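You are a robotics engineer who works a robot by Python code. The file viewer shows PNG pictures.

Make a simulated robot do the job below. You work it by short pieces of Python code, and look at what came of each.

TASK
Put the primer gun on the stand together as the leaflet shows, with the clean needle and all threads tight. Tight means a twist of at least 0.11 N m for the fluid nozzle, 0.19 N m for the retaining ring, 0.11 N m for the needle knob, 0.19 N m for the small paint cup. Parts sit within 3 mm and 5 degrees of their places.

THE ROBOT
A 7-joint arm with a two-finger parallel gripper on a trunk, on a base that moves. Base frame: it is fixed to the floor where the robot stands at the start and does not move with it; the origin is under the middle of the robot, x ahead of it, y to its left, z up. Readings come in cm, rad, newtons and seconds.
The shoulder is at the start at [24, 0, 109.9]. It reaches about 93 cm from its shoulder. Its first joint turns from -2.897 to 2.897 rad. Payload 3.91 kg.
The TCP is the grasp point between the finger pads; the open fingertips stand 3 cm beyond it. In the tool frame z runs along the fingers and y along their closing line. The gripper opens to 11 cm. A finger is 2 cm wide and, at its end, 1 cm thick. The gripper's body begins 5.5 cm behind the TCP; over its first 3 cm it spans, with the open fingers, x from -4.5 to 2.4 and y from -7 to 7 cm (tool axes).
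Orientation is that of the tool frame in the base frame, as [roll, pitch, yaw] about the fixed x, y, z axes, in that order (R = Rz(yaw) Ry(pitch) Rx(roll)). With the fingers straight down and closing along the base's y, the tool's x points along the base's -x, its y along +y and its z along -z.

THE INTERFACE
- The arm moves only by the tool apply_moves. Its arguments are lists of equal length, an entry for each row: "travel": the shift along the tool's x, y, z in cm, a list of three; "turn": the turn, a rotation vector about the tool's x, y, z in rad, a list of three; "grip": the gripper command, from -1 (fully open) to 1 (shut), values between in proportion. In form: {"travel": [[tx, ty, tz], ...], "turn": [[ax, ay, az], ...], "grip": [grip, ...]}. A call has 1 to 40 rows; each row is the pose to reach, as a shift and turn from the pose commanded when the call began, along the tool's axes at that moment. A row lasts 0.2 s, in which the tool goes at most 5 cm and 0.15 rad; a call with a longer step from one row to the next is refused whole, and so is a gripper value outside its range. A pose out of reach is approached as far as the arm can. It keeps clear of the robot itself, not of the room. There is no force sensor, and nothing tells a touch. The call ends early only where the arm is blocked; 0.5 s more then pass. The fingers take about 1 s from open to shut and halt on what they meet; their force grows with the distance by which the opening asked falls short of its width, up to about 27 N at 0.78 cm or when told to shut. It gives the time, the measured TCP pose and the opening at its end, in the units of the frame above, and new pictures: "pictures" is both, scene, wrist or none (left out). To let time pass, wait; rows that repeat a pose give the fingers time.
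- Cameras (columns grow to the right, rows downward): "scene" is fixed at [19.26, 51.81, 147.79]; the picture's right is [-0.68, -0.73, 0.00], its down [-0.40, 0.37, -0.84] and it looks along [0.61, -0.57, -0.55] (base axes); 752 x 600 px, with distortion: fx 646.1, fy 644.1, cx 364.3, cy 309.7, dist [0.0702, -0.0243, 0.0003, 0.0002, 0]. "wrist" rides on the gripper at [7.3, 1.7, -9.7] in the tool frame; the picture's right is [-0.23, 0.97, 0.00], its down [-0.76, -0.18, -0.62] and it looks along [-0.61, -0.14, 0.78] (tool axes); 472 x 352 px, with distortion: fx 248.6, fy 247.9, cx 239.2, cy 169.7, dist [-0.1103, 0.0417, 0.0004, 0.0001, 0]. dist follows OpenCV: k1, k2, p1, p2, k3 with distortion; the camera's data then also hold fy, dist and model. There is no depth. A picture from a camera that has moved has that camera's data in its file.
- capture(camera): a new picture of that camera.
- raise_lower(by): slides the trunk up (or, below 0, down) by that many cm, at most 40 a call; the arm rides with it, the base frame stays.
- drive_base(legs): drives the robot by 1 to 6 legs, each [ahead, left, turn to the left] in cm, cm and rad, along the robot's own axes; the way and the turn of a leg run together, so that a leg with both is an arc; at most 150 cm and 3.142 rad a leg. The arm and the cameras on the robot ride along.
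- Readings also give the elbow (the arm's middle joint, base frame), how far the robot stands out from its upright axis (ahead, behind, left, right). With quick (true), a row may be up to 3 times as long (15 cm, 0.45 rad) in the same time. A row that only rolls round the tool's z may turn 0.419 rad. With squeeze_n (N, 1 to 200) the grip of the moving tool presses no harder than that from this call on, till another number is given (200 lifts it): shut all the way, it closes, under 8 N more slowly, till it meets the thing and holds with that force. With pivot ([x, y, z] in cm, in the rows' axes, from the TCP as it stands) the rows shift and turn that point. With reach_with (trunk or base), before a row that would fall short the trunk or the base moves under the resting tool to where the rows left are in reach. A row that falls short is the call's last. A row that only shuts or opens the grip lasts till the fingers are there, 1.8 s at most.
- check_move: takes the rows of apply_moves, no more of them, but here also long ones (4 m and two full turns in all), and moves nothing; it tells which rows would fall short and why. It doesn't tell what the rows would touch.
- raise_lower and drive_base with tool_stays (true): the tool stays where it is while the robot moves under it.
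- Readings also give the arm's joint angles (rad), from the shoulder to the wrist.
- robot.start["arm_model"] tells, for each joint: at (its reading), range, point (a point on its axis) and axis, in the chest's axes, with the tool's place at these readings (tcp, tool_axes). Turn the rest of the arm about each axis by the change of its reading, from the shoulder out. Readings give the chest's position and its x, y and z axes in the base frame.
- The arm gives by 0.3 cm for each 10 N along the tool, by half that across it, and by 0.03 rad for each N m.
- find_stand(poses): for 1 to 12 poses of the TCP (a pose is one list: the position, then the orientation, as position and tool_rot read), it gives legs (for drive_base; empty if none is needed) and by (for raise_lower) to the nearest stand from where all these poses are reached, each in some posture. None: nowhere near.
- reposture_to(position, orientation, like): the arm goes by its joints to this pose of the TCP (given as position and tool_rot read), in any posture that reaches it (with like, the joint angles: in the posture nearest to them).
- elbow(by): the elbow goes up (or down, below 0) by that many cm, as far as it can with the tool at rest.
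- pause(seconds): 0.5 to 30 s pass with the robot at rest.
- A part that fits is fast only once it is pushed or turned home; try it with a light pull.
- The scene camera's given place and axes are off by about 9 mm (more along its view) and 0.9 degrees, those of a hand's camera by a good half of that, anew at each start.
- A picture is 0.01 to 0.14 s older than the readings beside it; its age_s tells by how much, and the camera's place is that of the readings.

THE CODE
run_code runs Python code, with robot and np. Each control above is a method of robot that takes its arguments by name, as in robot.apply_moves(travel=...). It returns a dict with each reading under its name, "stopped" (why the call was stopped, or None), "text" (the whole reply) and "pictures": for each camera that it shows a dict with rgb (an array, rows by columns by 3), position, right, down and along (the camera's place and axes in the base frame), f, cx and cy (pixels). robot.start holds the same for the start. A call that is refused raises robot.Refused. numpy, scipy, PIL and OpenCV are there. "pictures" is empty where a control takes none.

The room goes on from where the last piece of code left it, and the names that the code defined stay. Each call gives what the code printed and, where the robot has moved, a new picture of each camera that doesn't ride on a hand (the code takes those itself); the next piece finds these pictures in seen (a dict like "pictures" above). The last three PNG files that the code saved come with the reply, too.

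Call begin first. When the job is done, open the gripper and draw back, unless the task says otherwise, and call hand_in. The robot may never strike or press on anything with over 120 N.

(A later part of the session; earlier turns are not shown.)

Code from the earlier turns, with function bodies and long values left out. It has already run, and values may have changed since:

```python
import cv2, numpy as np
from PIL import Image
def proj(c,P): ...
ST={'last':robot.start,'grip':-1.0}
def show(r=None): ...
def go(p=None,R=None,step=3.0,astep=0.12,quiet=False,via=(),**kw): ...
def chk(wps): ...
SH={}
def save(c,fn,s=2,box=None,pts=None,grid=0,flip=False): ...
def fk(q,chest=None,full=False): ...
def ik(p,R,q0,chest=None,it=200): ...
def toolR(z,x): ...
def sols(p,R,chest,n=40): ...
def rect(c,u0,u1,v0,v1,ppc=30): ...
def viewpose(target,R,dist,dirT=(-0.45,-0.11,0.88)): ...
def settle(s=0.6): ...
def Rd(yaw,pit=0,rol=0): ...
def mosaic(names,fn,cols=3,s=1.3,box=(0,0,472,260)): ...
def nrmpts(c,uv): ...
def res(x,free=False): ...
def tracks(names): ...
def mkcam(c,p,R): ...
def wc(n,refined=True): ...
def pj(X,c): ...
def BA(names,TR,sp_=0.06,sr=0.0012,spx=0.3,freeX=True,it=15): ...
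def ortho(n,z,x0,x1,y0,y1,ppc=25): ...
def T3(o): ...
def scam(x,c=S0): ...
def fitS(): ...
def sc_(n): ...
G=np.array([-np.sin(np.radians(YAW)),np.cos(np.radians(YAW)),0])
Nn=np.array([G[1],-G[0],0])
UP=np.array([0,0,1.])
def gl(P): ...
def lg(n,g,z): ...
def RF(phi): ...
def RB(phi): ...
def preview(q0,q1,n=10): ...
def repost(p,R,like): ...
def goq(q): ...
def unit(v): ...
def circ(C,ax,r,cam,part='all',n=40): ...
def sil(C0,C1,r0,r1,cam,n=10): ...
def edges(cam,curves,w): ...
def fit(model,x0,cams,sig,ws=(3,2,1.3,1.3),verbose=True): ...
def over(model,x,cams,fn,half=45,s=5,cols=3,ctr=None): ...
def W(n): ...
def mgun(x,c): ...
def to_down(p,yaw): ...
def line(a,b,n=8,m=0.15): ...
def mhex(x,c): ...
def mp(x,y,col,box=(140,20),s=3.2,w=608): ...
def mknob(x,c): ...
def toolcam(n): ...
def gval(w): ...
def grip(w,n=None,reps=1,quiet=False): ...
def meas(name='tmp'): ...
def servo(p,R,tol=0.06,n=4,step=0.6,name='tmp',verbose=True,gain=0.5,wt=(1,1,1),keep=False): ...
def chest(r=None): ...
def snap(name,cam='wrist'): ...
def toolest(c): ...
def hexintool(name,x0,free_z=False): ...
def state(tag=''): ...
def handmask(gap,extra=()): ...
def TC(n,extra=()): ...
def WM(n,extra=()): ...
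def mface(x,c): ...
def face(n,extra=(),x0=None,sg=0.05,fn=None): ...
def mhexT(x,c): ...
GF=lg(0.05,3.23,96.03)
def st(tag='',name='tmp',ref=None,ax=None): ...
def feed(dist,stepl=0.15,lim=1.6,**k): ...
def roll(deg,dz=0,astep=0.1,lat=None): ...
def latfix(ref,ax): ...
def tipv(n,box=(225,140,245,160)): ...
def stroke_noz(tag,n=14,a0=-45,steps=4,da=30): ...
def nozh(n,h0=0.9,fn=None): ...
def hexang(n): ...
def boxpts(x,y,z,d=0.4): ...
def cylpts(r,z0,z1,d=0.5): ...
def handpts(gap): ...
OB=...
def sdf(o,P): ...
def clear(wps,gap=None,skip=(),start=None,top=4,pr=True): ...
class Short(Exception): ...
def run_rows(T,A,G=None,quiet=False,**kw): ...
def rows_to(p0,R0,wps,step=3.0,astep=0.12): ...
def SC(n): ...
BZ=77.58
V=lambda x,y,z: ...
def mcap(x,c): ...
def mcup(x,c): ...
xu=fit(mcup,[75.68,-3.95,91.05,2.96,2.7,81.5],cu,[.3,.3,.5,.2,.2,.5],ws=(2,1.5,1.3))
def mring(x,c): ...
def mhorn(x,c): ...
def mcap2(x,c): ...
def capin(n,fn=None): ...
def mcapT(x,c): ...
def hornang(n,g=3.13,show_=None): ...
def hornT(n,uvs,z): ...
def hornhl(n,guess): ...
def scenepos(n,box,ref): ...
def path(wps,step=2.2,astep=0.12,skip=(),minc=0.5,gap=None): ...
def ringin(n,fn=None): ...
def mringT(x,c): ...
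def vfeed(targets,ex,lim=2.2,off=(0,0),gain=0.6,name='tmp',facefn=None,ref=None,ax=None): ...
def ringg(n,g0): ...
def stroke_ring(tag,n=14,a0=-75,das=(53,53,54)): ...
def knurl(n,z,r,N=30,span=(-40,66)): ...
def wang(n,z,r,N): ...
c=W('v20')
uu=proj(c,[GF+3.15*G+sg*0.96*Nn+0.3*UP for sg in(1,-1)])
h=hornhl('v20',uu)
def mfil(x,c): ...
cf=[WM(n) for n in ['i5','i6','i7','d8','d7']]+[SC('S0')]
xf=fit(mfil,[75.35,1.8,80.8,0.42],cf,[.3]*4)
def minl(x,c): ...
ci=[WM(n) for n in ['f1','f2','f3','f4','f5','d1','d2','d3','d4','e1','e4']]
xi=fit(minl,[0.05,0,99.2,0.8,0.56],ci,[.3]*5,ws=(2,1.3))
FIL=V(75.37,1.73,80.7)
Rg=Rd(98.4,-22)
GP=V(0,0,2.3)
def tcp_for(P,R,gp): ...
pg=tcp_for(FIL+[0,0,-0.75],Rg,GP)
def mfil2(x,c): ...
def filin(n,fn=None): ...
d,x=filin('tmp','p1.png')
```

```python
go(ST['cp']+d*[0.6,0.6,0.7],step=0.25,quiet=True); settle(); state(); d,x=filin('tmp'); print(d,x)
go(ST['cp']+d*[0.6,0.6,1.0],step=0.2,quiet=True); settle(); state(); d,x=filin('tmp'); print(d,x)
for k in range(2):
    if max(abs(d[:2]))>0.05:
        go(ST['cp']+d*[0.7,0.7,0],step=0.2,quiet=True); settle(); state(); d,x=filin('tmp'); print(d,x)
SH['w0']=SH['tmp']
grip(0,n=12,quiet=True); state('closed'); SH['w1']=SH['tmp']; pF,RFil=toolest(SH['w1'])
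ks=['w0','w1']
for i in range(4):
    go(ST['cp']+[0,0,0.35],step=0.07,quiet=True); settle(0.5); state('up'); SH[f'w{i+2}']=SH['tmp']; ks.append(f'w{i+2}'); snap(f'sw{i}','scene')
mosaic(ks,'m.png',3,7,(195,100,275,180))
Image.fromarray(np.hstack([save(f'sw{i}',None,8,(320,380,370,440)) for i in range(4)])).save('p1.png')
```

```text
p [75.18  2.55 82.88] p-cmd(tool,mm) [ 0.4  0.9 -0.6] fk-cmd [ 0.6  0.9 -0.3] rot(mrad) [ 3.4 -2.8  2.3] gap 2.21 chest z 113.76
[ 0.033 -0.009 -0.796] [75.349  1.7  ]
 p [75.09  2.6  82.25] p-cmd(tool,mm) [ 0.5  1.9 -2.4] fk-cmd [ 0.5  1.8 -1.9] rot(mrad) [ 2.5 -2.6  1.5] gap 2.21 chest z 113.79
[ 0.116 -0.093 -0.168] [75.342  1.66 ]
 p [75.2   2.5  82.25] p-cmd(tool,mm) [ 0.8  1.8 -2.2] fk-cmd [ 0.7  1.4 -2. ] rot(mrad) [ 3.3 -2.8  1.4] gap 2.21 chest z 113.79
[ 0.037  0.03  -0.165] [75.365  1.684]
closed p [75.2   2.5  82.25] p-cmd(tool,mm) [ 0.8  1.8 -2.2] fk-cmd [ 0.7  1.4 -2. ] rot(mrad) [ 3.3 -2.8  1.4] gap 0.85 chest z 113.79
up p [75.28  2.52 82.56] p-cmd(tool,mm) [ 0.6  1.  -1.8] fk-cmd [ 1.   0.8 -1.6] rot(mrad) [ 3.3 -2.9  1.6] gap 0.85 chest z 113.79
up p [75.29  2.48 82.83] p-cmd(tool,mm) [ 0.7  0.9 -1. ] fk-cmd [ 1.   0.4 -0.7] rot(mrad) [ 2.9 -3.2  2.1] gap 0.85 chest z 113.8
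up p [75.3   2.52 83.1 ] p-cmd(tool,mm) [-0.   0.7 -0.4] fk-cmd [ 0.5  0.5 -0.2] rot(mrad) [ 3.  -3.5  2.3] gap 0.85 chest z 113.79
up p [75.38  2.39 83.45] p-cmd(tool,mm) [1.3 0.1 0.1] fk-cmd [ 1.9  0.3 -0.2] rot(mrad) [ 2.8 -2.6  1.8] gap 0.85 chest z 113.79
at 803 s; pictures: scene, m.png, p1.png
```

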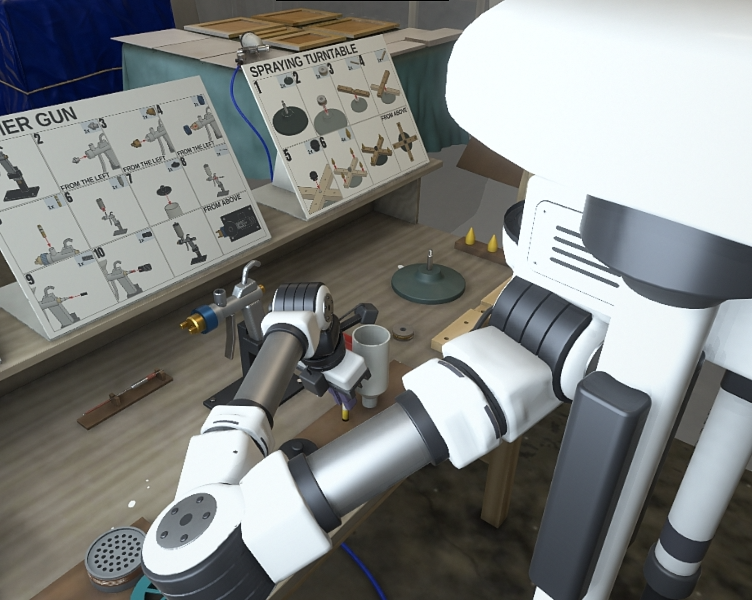

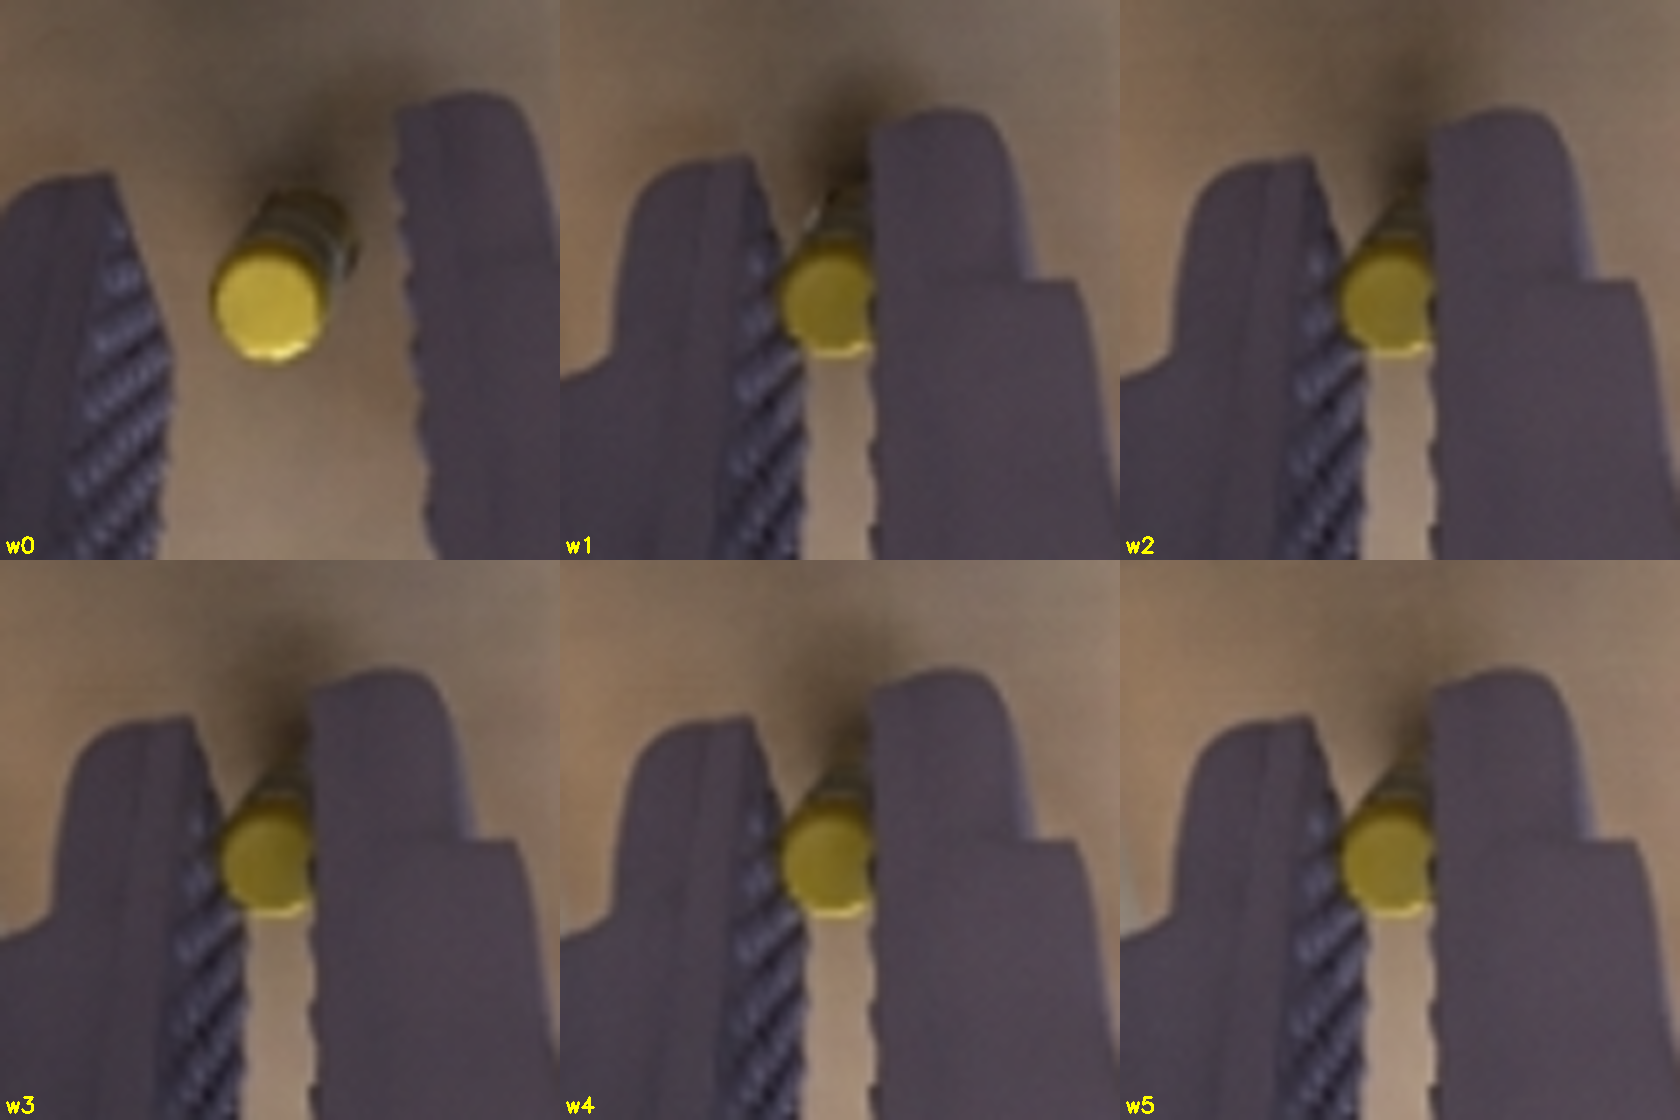

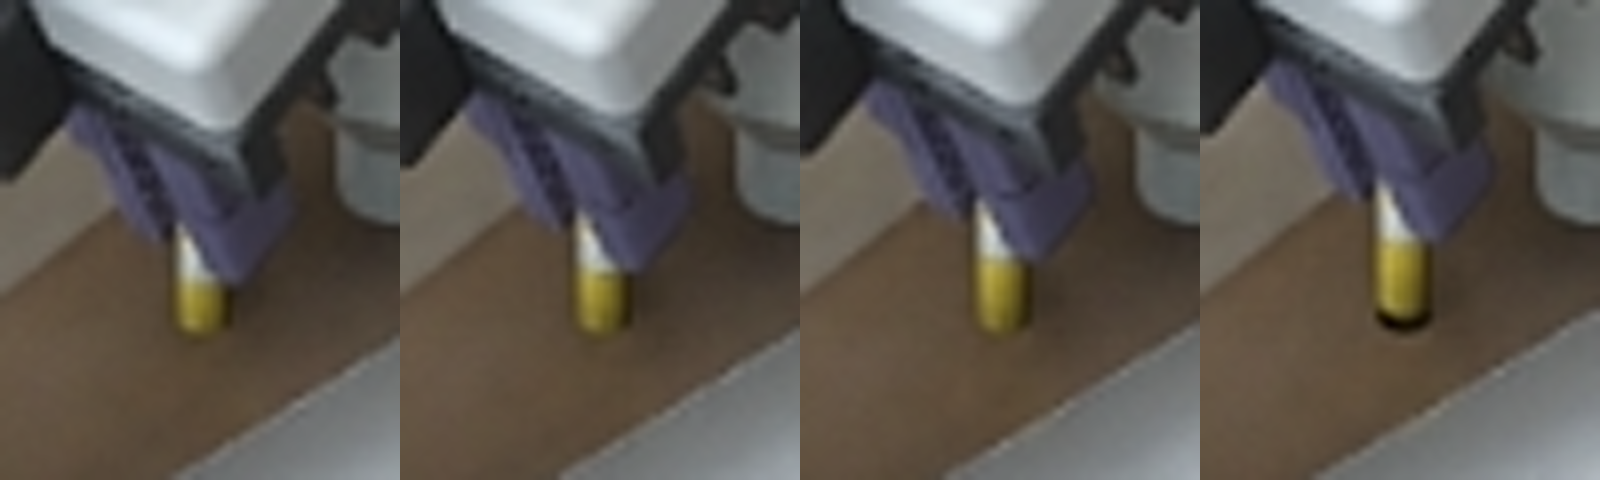

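```python
OB.pop('filter'); INL=lg(0.07,0,99.2)
FT=RFil.T@(V(75.365,1.73,80.7)-pF); FA=RFil.T@V(0,0,-1); FL=4.05; print(FT,FA)
go(ST['cp']+[0,0,3],step=0.5,quiet=True)
def fil_tcp(h,R): return INL+[0,0,h]-R@(FT+FA*FL)
path([(ST['cp']+[0,2,12],Rg),([78,12,108],Rg),(fil_tcp(3,Rg)+1.5*G,Rg)],step=1.8)
settle(); state(); SH['w6']=SH['tmp']; snap('sw6','scene')
go(fil_tcp(1.0,Rg),step=0.5,quiet=True); settle(); state(); SH['w7']=SH['tmp']; snap('sw7','scene')
mosaic(['w6','w7'],'m.png',2,7,(180,70,300,190))
```

```text
[ 0.153 -0.049  1.731] [-0.372  0.004  0.928]
clearance [('fing-cup', 1.56), ('body-cup', 4.31), ('fing-hook', 4.7), ('fing-gun', 5.34)]
at [89.3, 15.06, 107.79] q [-1.196, 1.559, 1.22, 1.738, 1.232, 1.663, 0.813] elbow [57.34, 37.47, 114.22]
 p [ 89.19  15.13 107.79] p-cmd(tool,mm) [0.8 3.2 0.4] fk-cmd [0.5 3.2 0.6] rot(mrad) [ 2.8 -4.1  2.8] gap 0.85 chest z 113.59
 p [ 89.54  13.78 105.97] p-cmd(tool,mm) [ 0.5  1.7 -1.6] fk-cmd [-0.2  1.9 -0.9] rot(mrad) [ 2.8 -3.3  2.6] gap 0.85 chest z 113.59
at 812 s; pictures: scene, m.png
```

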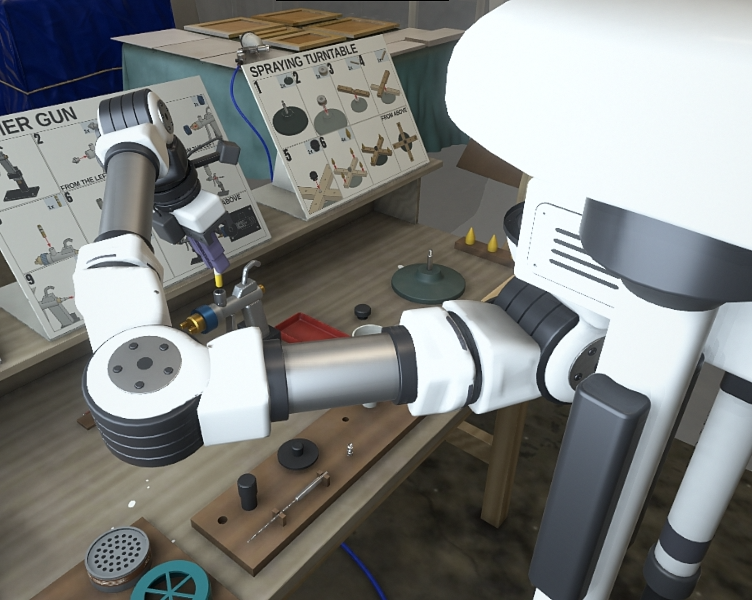

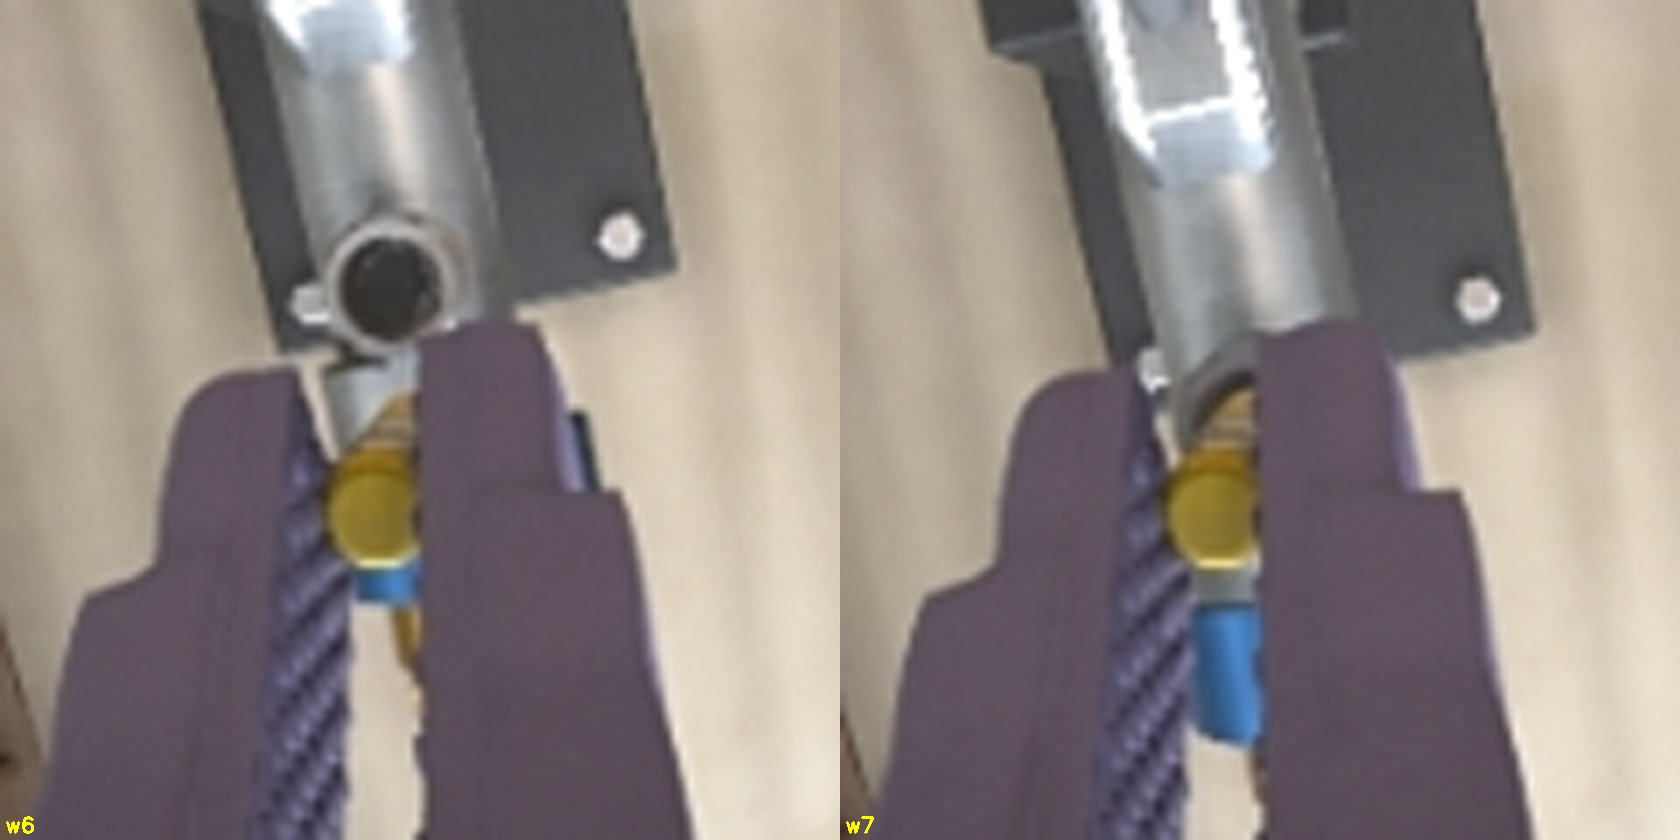

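```python
def minl2(x,c): I=lg(x[0],x[1],99.2); return [circ(I,UP,0.6,c,n=30)]
c=WM('w6'); print('inlet from w6',fit(minl2,[0.07,0],[c],[.3,.3]))
def filmodel(n):
    p,R=W(n)['T']; top=p+R@FT; ax=R@FA
    def m(x,c):
        b=top+ax*x[2]+x[0]*Nn+x[1]*G
        return sil(b-ax*0.15,b-ax*1.4,.47,.47,c,10)+[circ(b,ax,.45,c,'near',n=20)]
    return m,top,ax
m,top,ax=filmodel('w7'); print('predicted bottom',gl(top+ax*FL),'axis',ax)
cs=SC('sw7'); xs=fit(m,[0,0,FL],[cs],[.2,.2,.3]); 
xin=fit(minl,xi,[SC('S0')],[.2,.2,.001,.001,.001]); 
pts=np.r_[proj(cs,np.concatenate(m([0,0,FL],cs))),proj(cs,np.concatenate(minl(xi,cs)))]
save('sw7','p1.png',16,(195,255,245,310),pts=pts)
c=W('w7'); save('w7','p2.png',14,(210,105,265,160),pts=np.r_[proj(c,circ(top,ax,.46,c)),proj(c,circ(top+ax*FL,ax,.47,c)),proj(c,circ(INL,UP,.6,c)),proj(c,circ(INL-0.1*UP,UP,.83,c))])
```

```text
fit [-0.016  0.012] sd [0.011 0.013] med 0.09 25
inlet from w6 [-0.016  0.012]
predicted bottom [ -0.078   0.037 100.365] axis [-0.  0. -1.]
fit [-0.014 -0.015  4.148] sd [0.149 0.113 0.112] med 0.2 30
fit [ 0.065  0.003 99.204  0.828  0.602] sd [0.035 0.03  0.001 0.001 0.001] med 0.17 40
at 812 s; pictures: p1.png, p2.png
```

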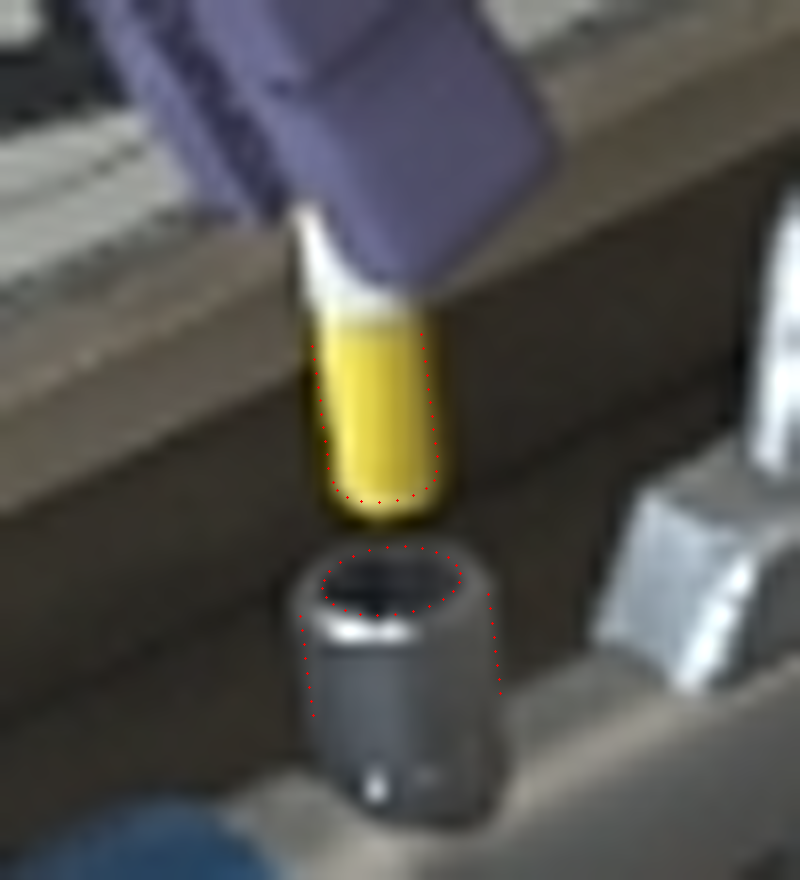

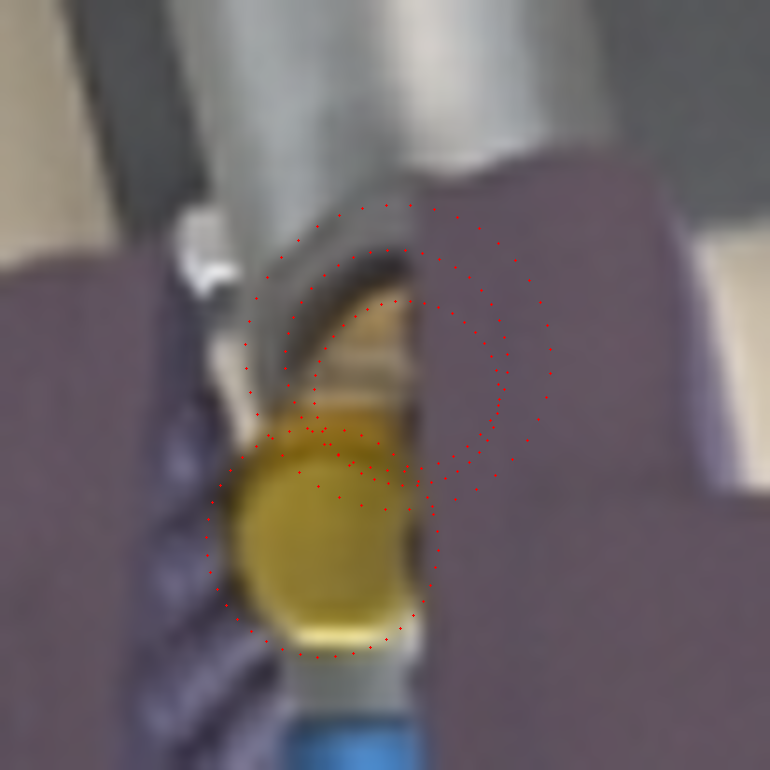

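```python
FL=4.15
def fst(tag,name='tmp'):
    c=snap(name); p,R=toolest(c); b=gl(p+R@(FT+FA*FL)); dv=(p-ST['cp'])@np.array([Nn,G,UP]).T*10; print(tag,'bottom',b.round(2),'dev(n,g,z mm)',dv.round(1),'gap',c['gap']); return b,dv
go(ST['cp']+0.11*Nn+[0,0,-0.6],step=0.2,quiet=True); settle(); b,dv=fst('near')
for i in range(16):
    l=np.clip(0.5*(V(0.04,0.03,0)-b*[1,1,0]),-.06,.06) if b[2]>99.1 else V(0,0,0)
    go(ST['cp']+l[0]*Nn+l[1]*G+[0,0,-0.17],step=0.1,quiet=True); settle(0.5); b,dv=fst('down','w8')
    if dv[2]>3.0: break
snap('sw8','scene'); save('sw8','p1.png',16,(195,255,245,310)); save('w8','p2.png',14,(210,105,265,160))
```

```text
near bottom [ 0.07 -0.01 99.48] dev(n,g,z mm) [-1.2 -0.3 -0.2] gap 0.85
down bottom [ 0.06  0.   99.41] dev(n,g,z mm) [-1.2 -0.3  0.9] gap 0.85
down bottom [ 0.02 -0.09 99.32] dev(n,g,z mm) [-1.5 -1.4  1.7] gap 0.85
down bottom [ 0.13 -0.08 99.14] dev(n,g,z mm) [-0.5 -1.9  1.5] gap 0.85
down bottom [ 0.03  0.   98.93] dev(n,g,z mm) [-1.  -1.6  1.1] gap 0.85
down bottom [ 0.02  0.02 98.7 ] dev(n,g,z mm) [-1.1 -1.4  0.5] gap 0.85
down bottom [ 0.02  0.09 98.63] dev(n,g,z mm) [-1.3 -0.7  1.5] gap 0.85
down bottom [ 0.05  0.1  98.37] dev(n,g,z mm) [-0.9 -0.7  0.6] gap 0.85
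down bottom [ 0.08  0.07 98.27] dev(n,g,z mm) [-0.6 -0.9  1.3] gap 0.85
down bottom [ 0.09  0.06 98.01] dev(n,g,z mm) [-0.5 -1.1  0.4] gap 0.85
down bottom [ 0.08  0.07 97.84] dev(n,g,z mm) [-0.6 -0.8  0.4] gap 0.85
down bottom [ 0.04  0.04 97.75] dev(n,g,z mm) [-1.1 -1.2  1.2] gap 0.85
down bottom [ 0.02  0.09 97.69] dev(n,g,z mm) [-1.2 -0.8  2.4] gap 0.85
down bottom [ 0.    0.06 97.65] dev(n,g,z mm) [-1.4 -0.9  3.6] gap 0.85
at 829 s; pictures: scene, p1.png, p2.png
```

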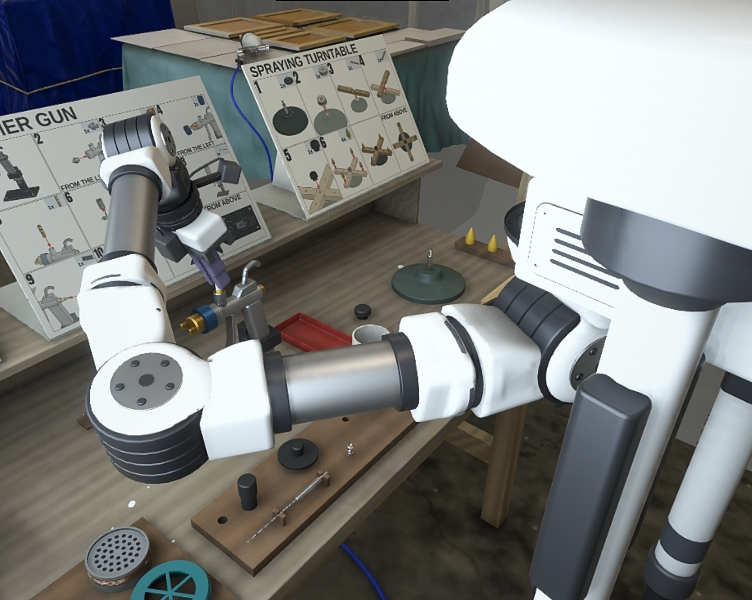

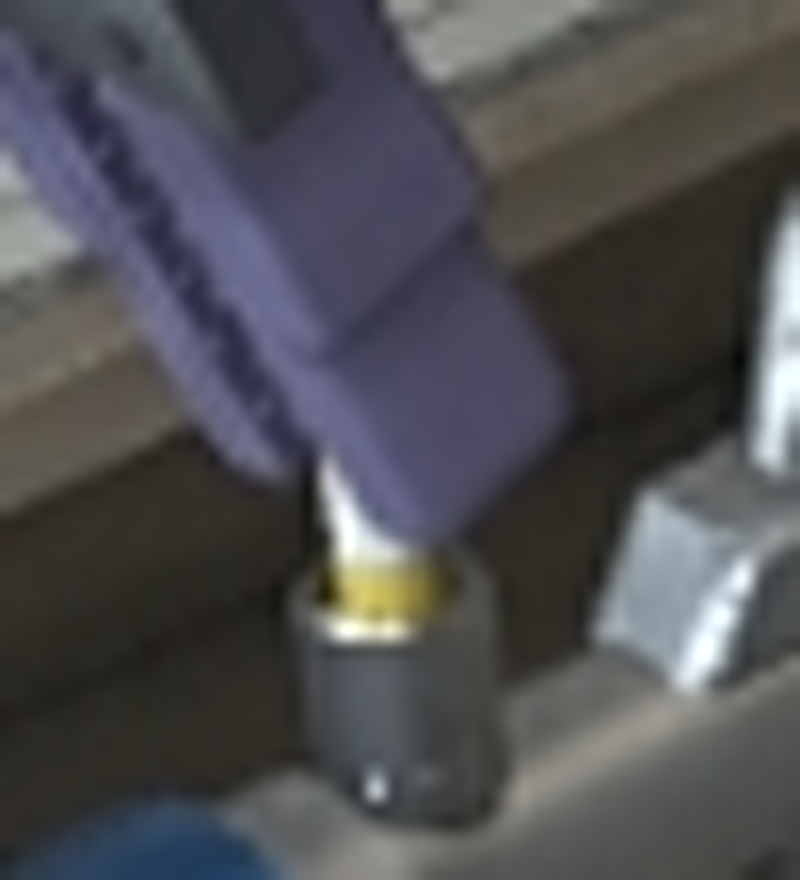

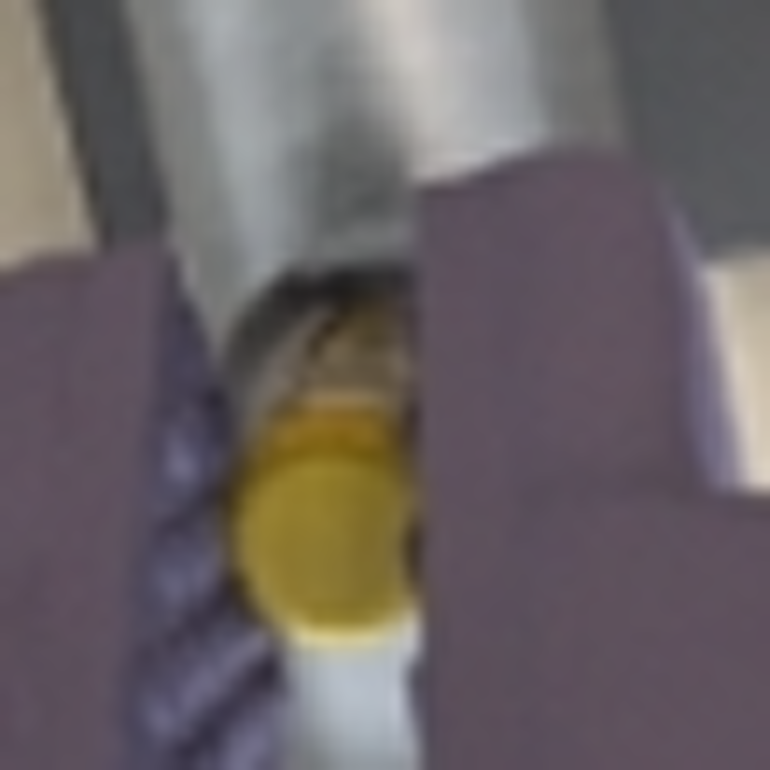

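```python
for dz in (-0.12,0.3,0.2,0.15,0.12):
    go(ST['cp']+[0,0,dz],step=0.1,quiet=True); settle(0.5); fst(f'{dz:+}','w9'); snap('stmp','scene'); print('     ',scenepos('stmp',(215,288,223,295),'sw8'))
save('stmp','p1.png',16,(195,255,245,310)); save('w9','p2.png',14,(210,105,265,160))
```

```text
-0.12 bottom [ 0.06  0.02 97.68] dev(n,g,z mm) [-0.9 -1.3  5.1] gap 0.85
      (0.0, -0.1, 0.99)
+0.3 bottom [ 0.12  0.06 97.67] dev(n,g,z mm) [-0.1 -0.9  2. ] gap 0.85
      (-0.3, -0.2, 0.97)
+0.2 bottom [ 0.08  0.08 97.87] dev(n,g,z mm) [-0.6 -0.8  2.1] gap 0.85
      (-0.3, -0.3, 0.97)
+0.15 bottom [ 0.09  0.03 98.05] dev(n,g,z mm) [-0.4 -1.3  2.3] gap 0.85
      (-0.2, -0.2, 0.95)
+0.12 bottom [ 0.08  0.04 98.18] dev(n,g,z mm) [-0.6 -1.3  2.5] gap 0.85
      (-0.2, -0.2, 0.95)
at 835 s; pictures: scene, p1.png, p2.png
```

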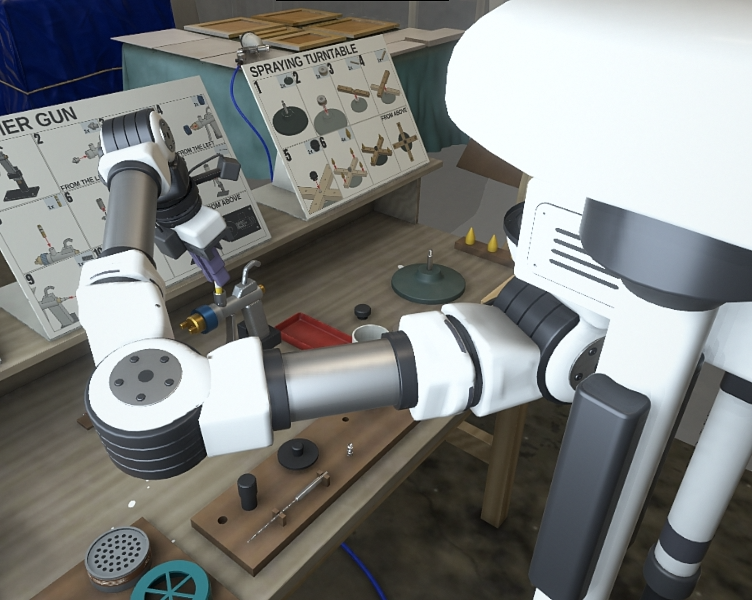

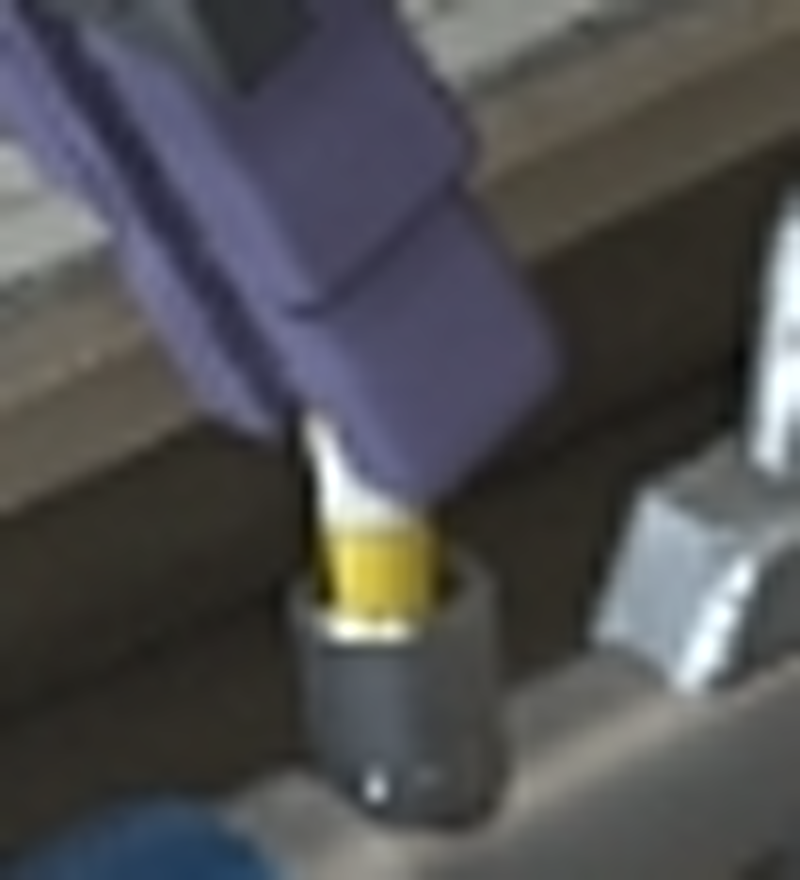

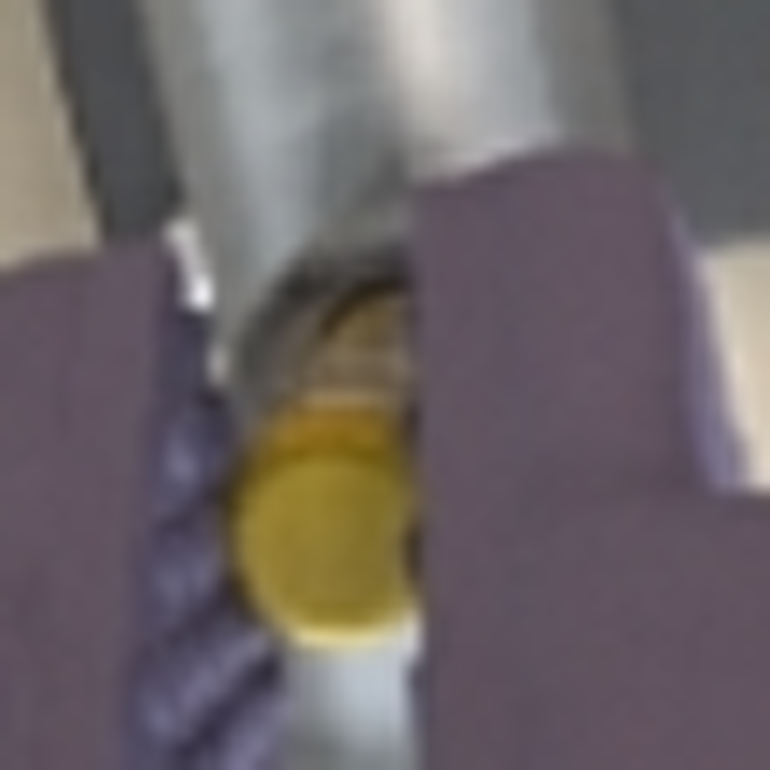

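```python
grip(0,n=22,quiet=True)
for dz in (-0.3,-0.2,-0.2,-0.15,-0.15,-0.15,0.35,0.3,0.15,0.15,0.1):
    go(ST['cp']+[0,0,dz],step=0.1,quiet=True); settle(0.5); fst(f'{dz:+}','w9'); snap('stmp','scene')
    if dz<0: SH['sw9']=SH['stmp']
Image.fromarray(np.hstack([save(n,None,12,(195,255,245,310)) for n in('sw8','sw9','stmp')])).save('p1.png')
```

```text
-0.3 bottom [ 0.01 -0.07 97.9 ] dev(n,g,z mm) [-1.4 -2.4  2.6] gap 0.82
-0.2 bottom [ 0.04 -0.05 97.77] dev(n,g,z mm) [-1.1 -2.1  3.3] gap 0.82
-0.2 bottom [ 0.04 -0.06 97.72] dev(n,g,z mm) [-1.1 -2.   4.8] gap 0.82
-0.15 bottom [ 0.04 -0.01 97.7 ] dev(n,g,z mm) [-1.3 -1.6  6.1] gap 0.82
-0.15 bottom [ 0.07 -0.03 97.7 ] dev(n,g,z mm) [-1.  -1.9  7.6] gap 0.82
-0.15 bottom [ 0.06 -0.   97.69] dev(n,g,z mm) [-1.2 -1.5  9. ] gap 0.82
+0.35 bottom [ 0.08 -0.03 97.69] dev(n,g,z mm) [-0.9 -1.9  5.5] gap 0.82
+0.3 bottom [ 0.03  0.02 97.72] dev(n,g,z mm) [-1.2 -1.3  2.8] gap 0.82
+0.15 bottom [-0.01 -0.03 97.71] dev(n,g,z mm) [-1.5 -2.   1.2] gap 0.82
+0.15 bottom [ 0.02 -0.05 97.93] dev(n,g,z mm) [-1.2 -2.2  1.9] gap 0.82
+0.1 bottom [ 0.01 -0.07 97.9 ] dev(n,g,z mm) [-1.2 -2.3  0.6] gap 0.82
at 849 s; pictures: scene, p1.png
```

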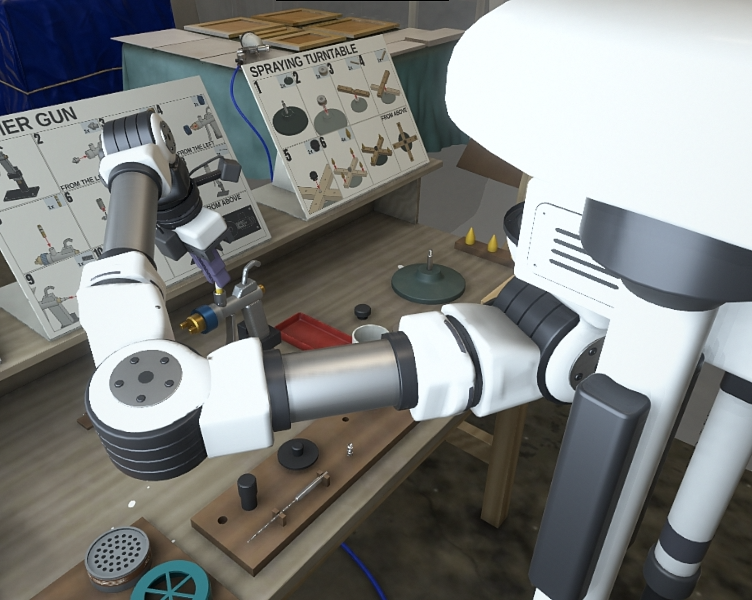

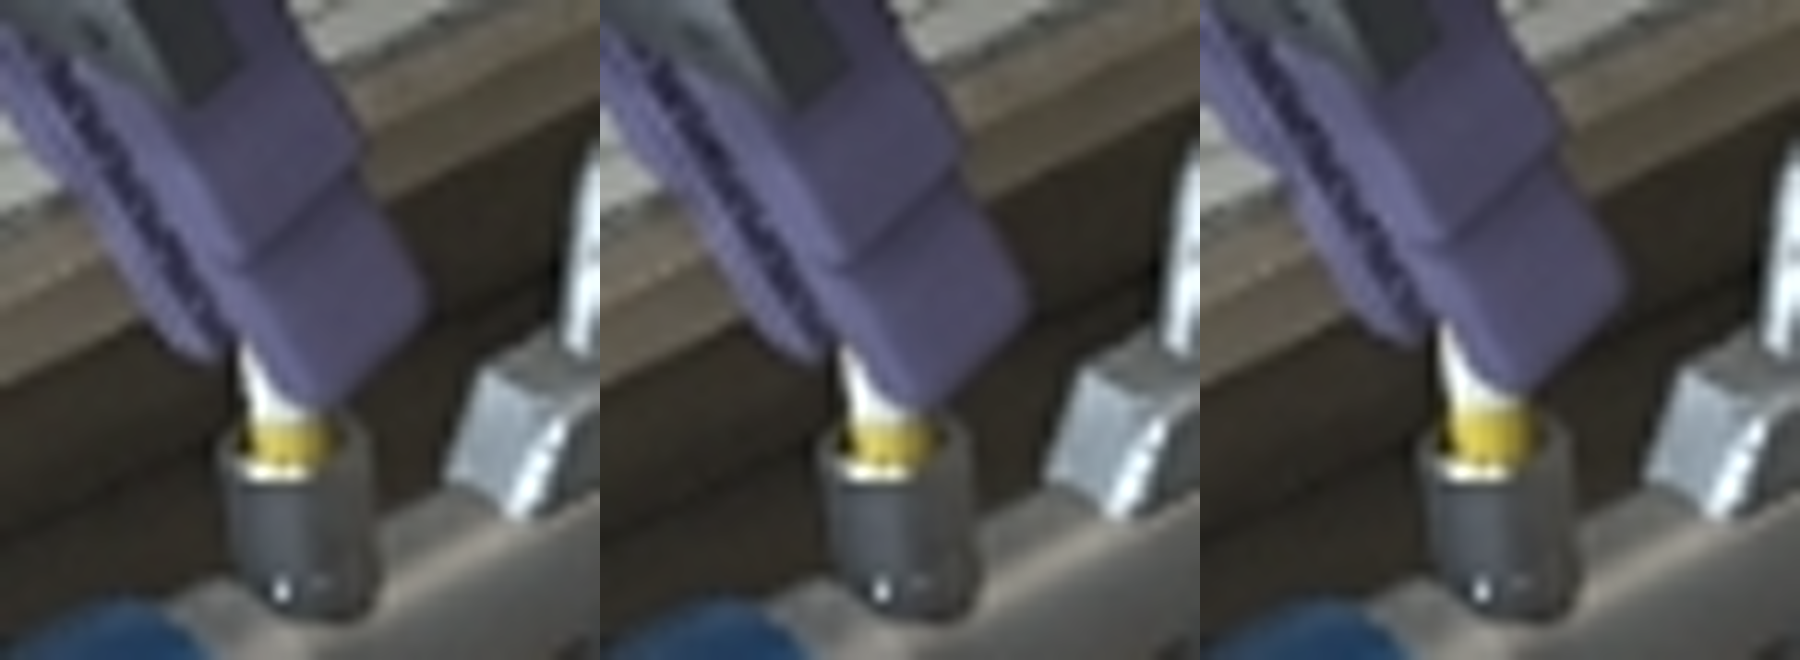

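```python
go(ST['cp']+[0,0,-0.42]+0.03*G,step=0.1,quiet=True); settle(0.5); fst('seat')
grip(2.4,n=20,quiet=True); settle(); fst('open','w10'); snap('sw10','scene')
go(ST['cp']+[0,0,3.5],step=0.5,quiet=True); settle(); snap('w11'); snap('sw11','scene')
grip(7.0,quiet=True)
def mfil3(x,c):
    b=lg(x[0],x[1],99.4); t=lg(x[2],x[3],x[4]); ax=unit(t-b)
    return sil(b+0.2*ax,t-0.2*ax,.46,.46,c,10)+[circ(t,ax,.44,c,'far',n=20)]
go(lg(0,2.5,108),Rd(98.4,0),quiet=True); settle(); snap('w12')
go(lg(0,0,108),Rd(8.4,0),quiet=True); settle(); snap('w13'); snap('sw13','scene')
cf=[WM('w11'),WM('w12'),WM('w13'),SC('sw11')]
x3=fit(mfil3,[0.06,0,0.06,0,101.85],cf,[.2]*5); over(mfil3,x3,cf,'p1.png',26,9,4)
```

```text
seat bottom [ 0.05 -0.09 97.7 ] dev(n,g,z mm) [-1.  -2.7  2.8] gap 0.82
open bottom [-0.01 -0.02 97.48] dev(n,g,z mm) [-1.3 -2.5  0.6] gap 2.43
fit [  0.02    0.14    0.028   0.03  101.898] sd [0.019 0.018 0.012 0.013 0.031] med 0.37 120
at 862 s; pictures: scene, p1.png
```

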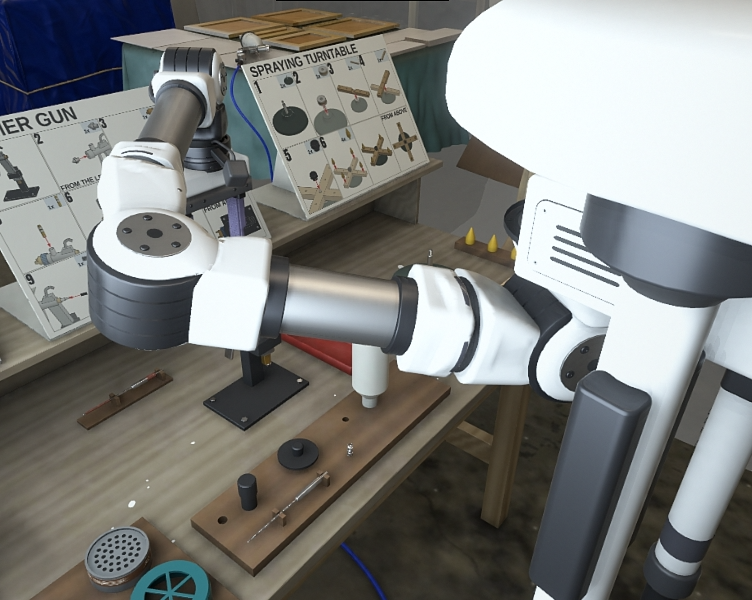

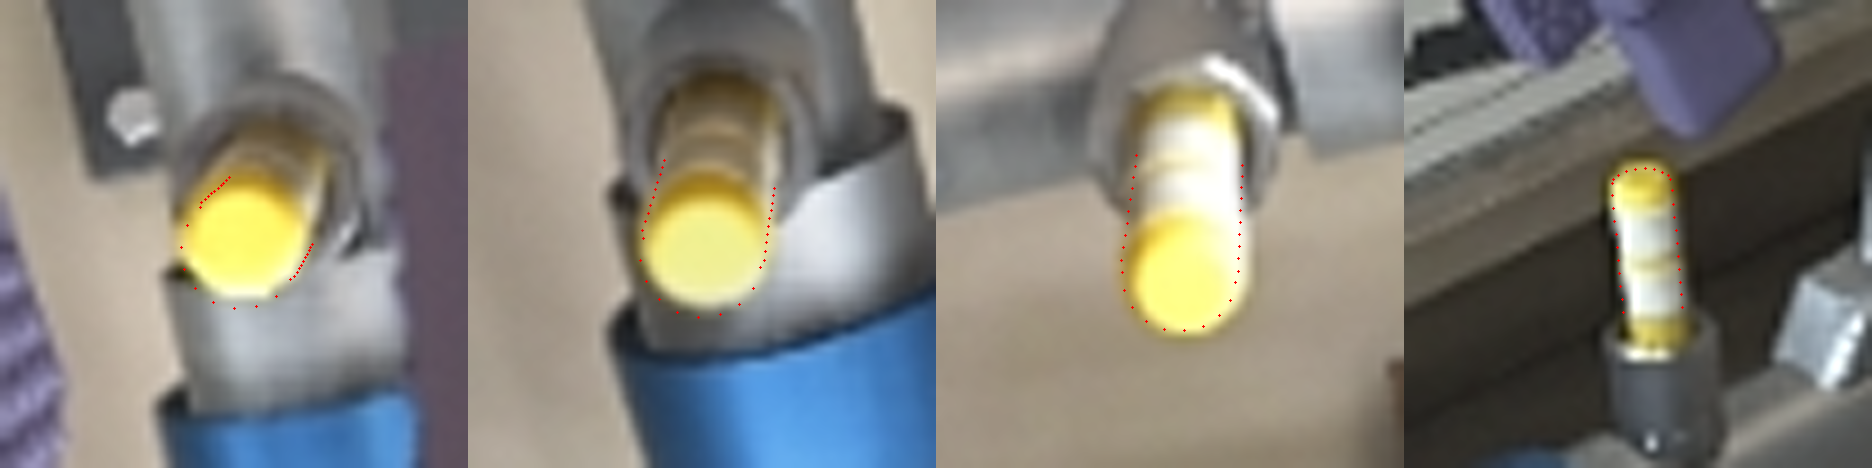

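```python
OB['filter']=('v',INL[0],INL[1],0.5,99,101.9)
CUP=V(xu[0],xu[1],91.08); Rg=Rd(98.4)
path([([82,8,109],Rd(60)),([CUP[0],CUP[1],100],Rg),([CUP[0],CUP[1],95],Rg)])
settle(); state()
def mcup2(x,c):
    cx,cy=x[:2]; return [circ(V(cx,cy,91.08),UP,2.644,c,n=50),circ(V(cx,cy,91.08),UP,2.902,c,'far',n=50),circ(V(cx,cy,81.53),UP,2.902,c,'near',n=50)]+sil(V(cx,cy,82),V(cx,cy,90.7),2.902,2.902,c)
def cupin(n,fn=None):
    c=WM(n); x=fit(mcup2,CUP[:2],[c],[.3,.3],verbose=False,ws=(3,2,1.3)); p,R=c['T']
    if fn: over(mcup2,x,[c],fn,90,4)
    return R.T@(V(x[0],x[1],91.08)-p),x
d,x=cupin('tmp'); print(d,x)
go(ST['cp']+Rg@V(0.6*d[0],0.6*d[1],5.0),step=0.6,quiet=True); settle(); state(); d,x=cupin('tmp','p1.png'); print(d,x); save('tmp','p2.png',2)
```

```text
clearance [('fing-cup', 1.01), ('fing-hook', 2.14), ('fing-filter', 4.17), ('fing-gun', 5.84)]
at [75.74, -3.95, 94.85] q [-0.892, 1.868, 1.656, 2.309, 1.405, 1.316, 0.04] elbow [65.69, 29.56, 123.97]
 p [75.6  -3.88 94.9 ] p-cmd(tool,mm) [0.4 0.9 1. ] fk-cmd [-0.   1.2  1.2] rot(mrad) [ 2.6 -5.  -0.8] gap 6.96 chest z 113.79
[-0.079 -0.11   3.817] [75.702 -3.766]
 p [75.67 -3.96 89.99] p-cmd(tool,mm) [1.8 1.  0.1] fk-cmd [2.3 1.1 0.3] rot(mrad) [ 1.1 -4.2 -1.4] gap 6.96 chest z 113.79
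[-0.196  0.014 -1.091] [75.622 -3.774]
at 871 s; pictures: scene, p1.png, p2.png
```

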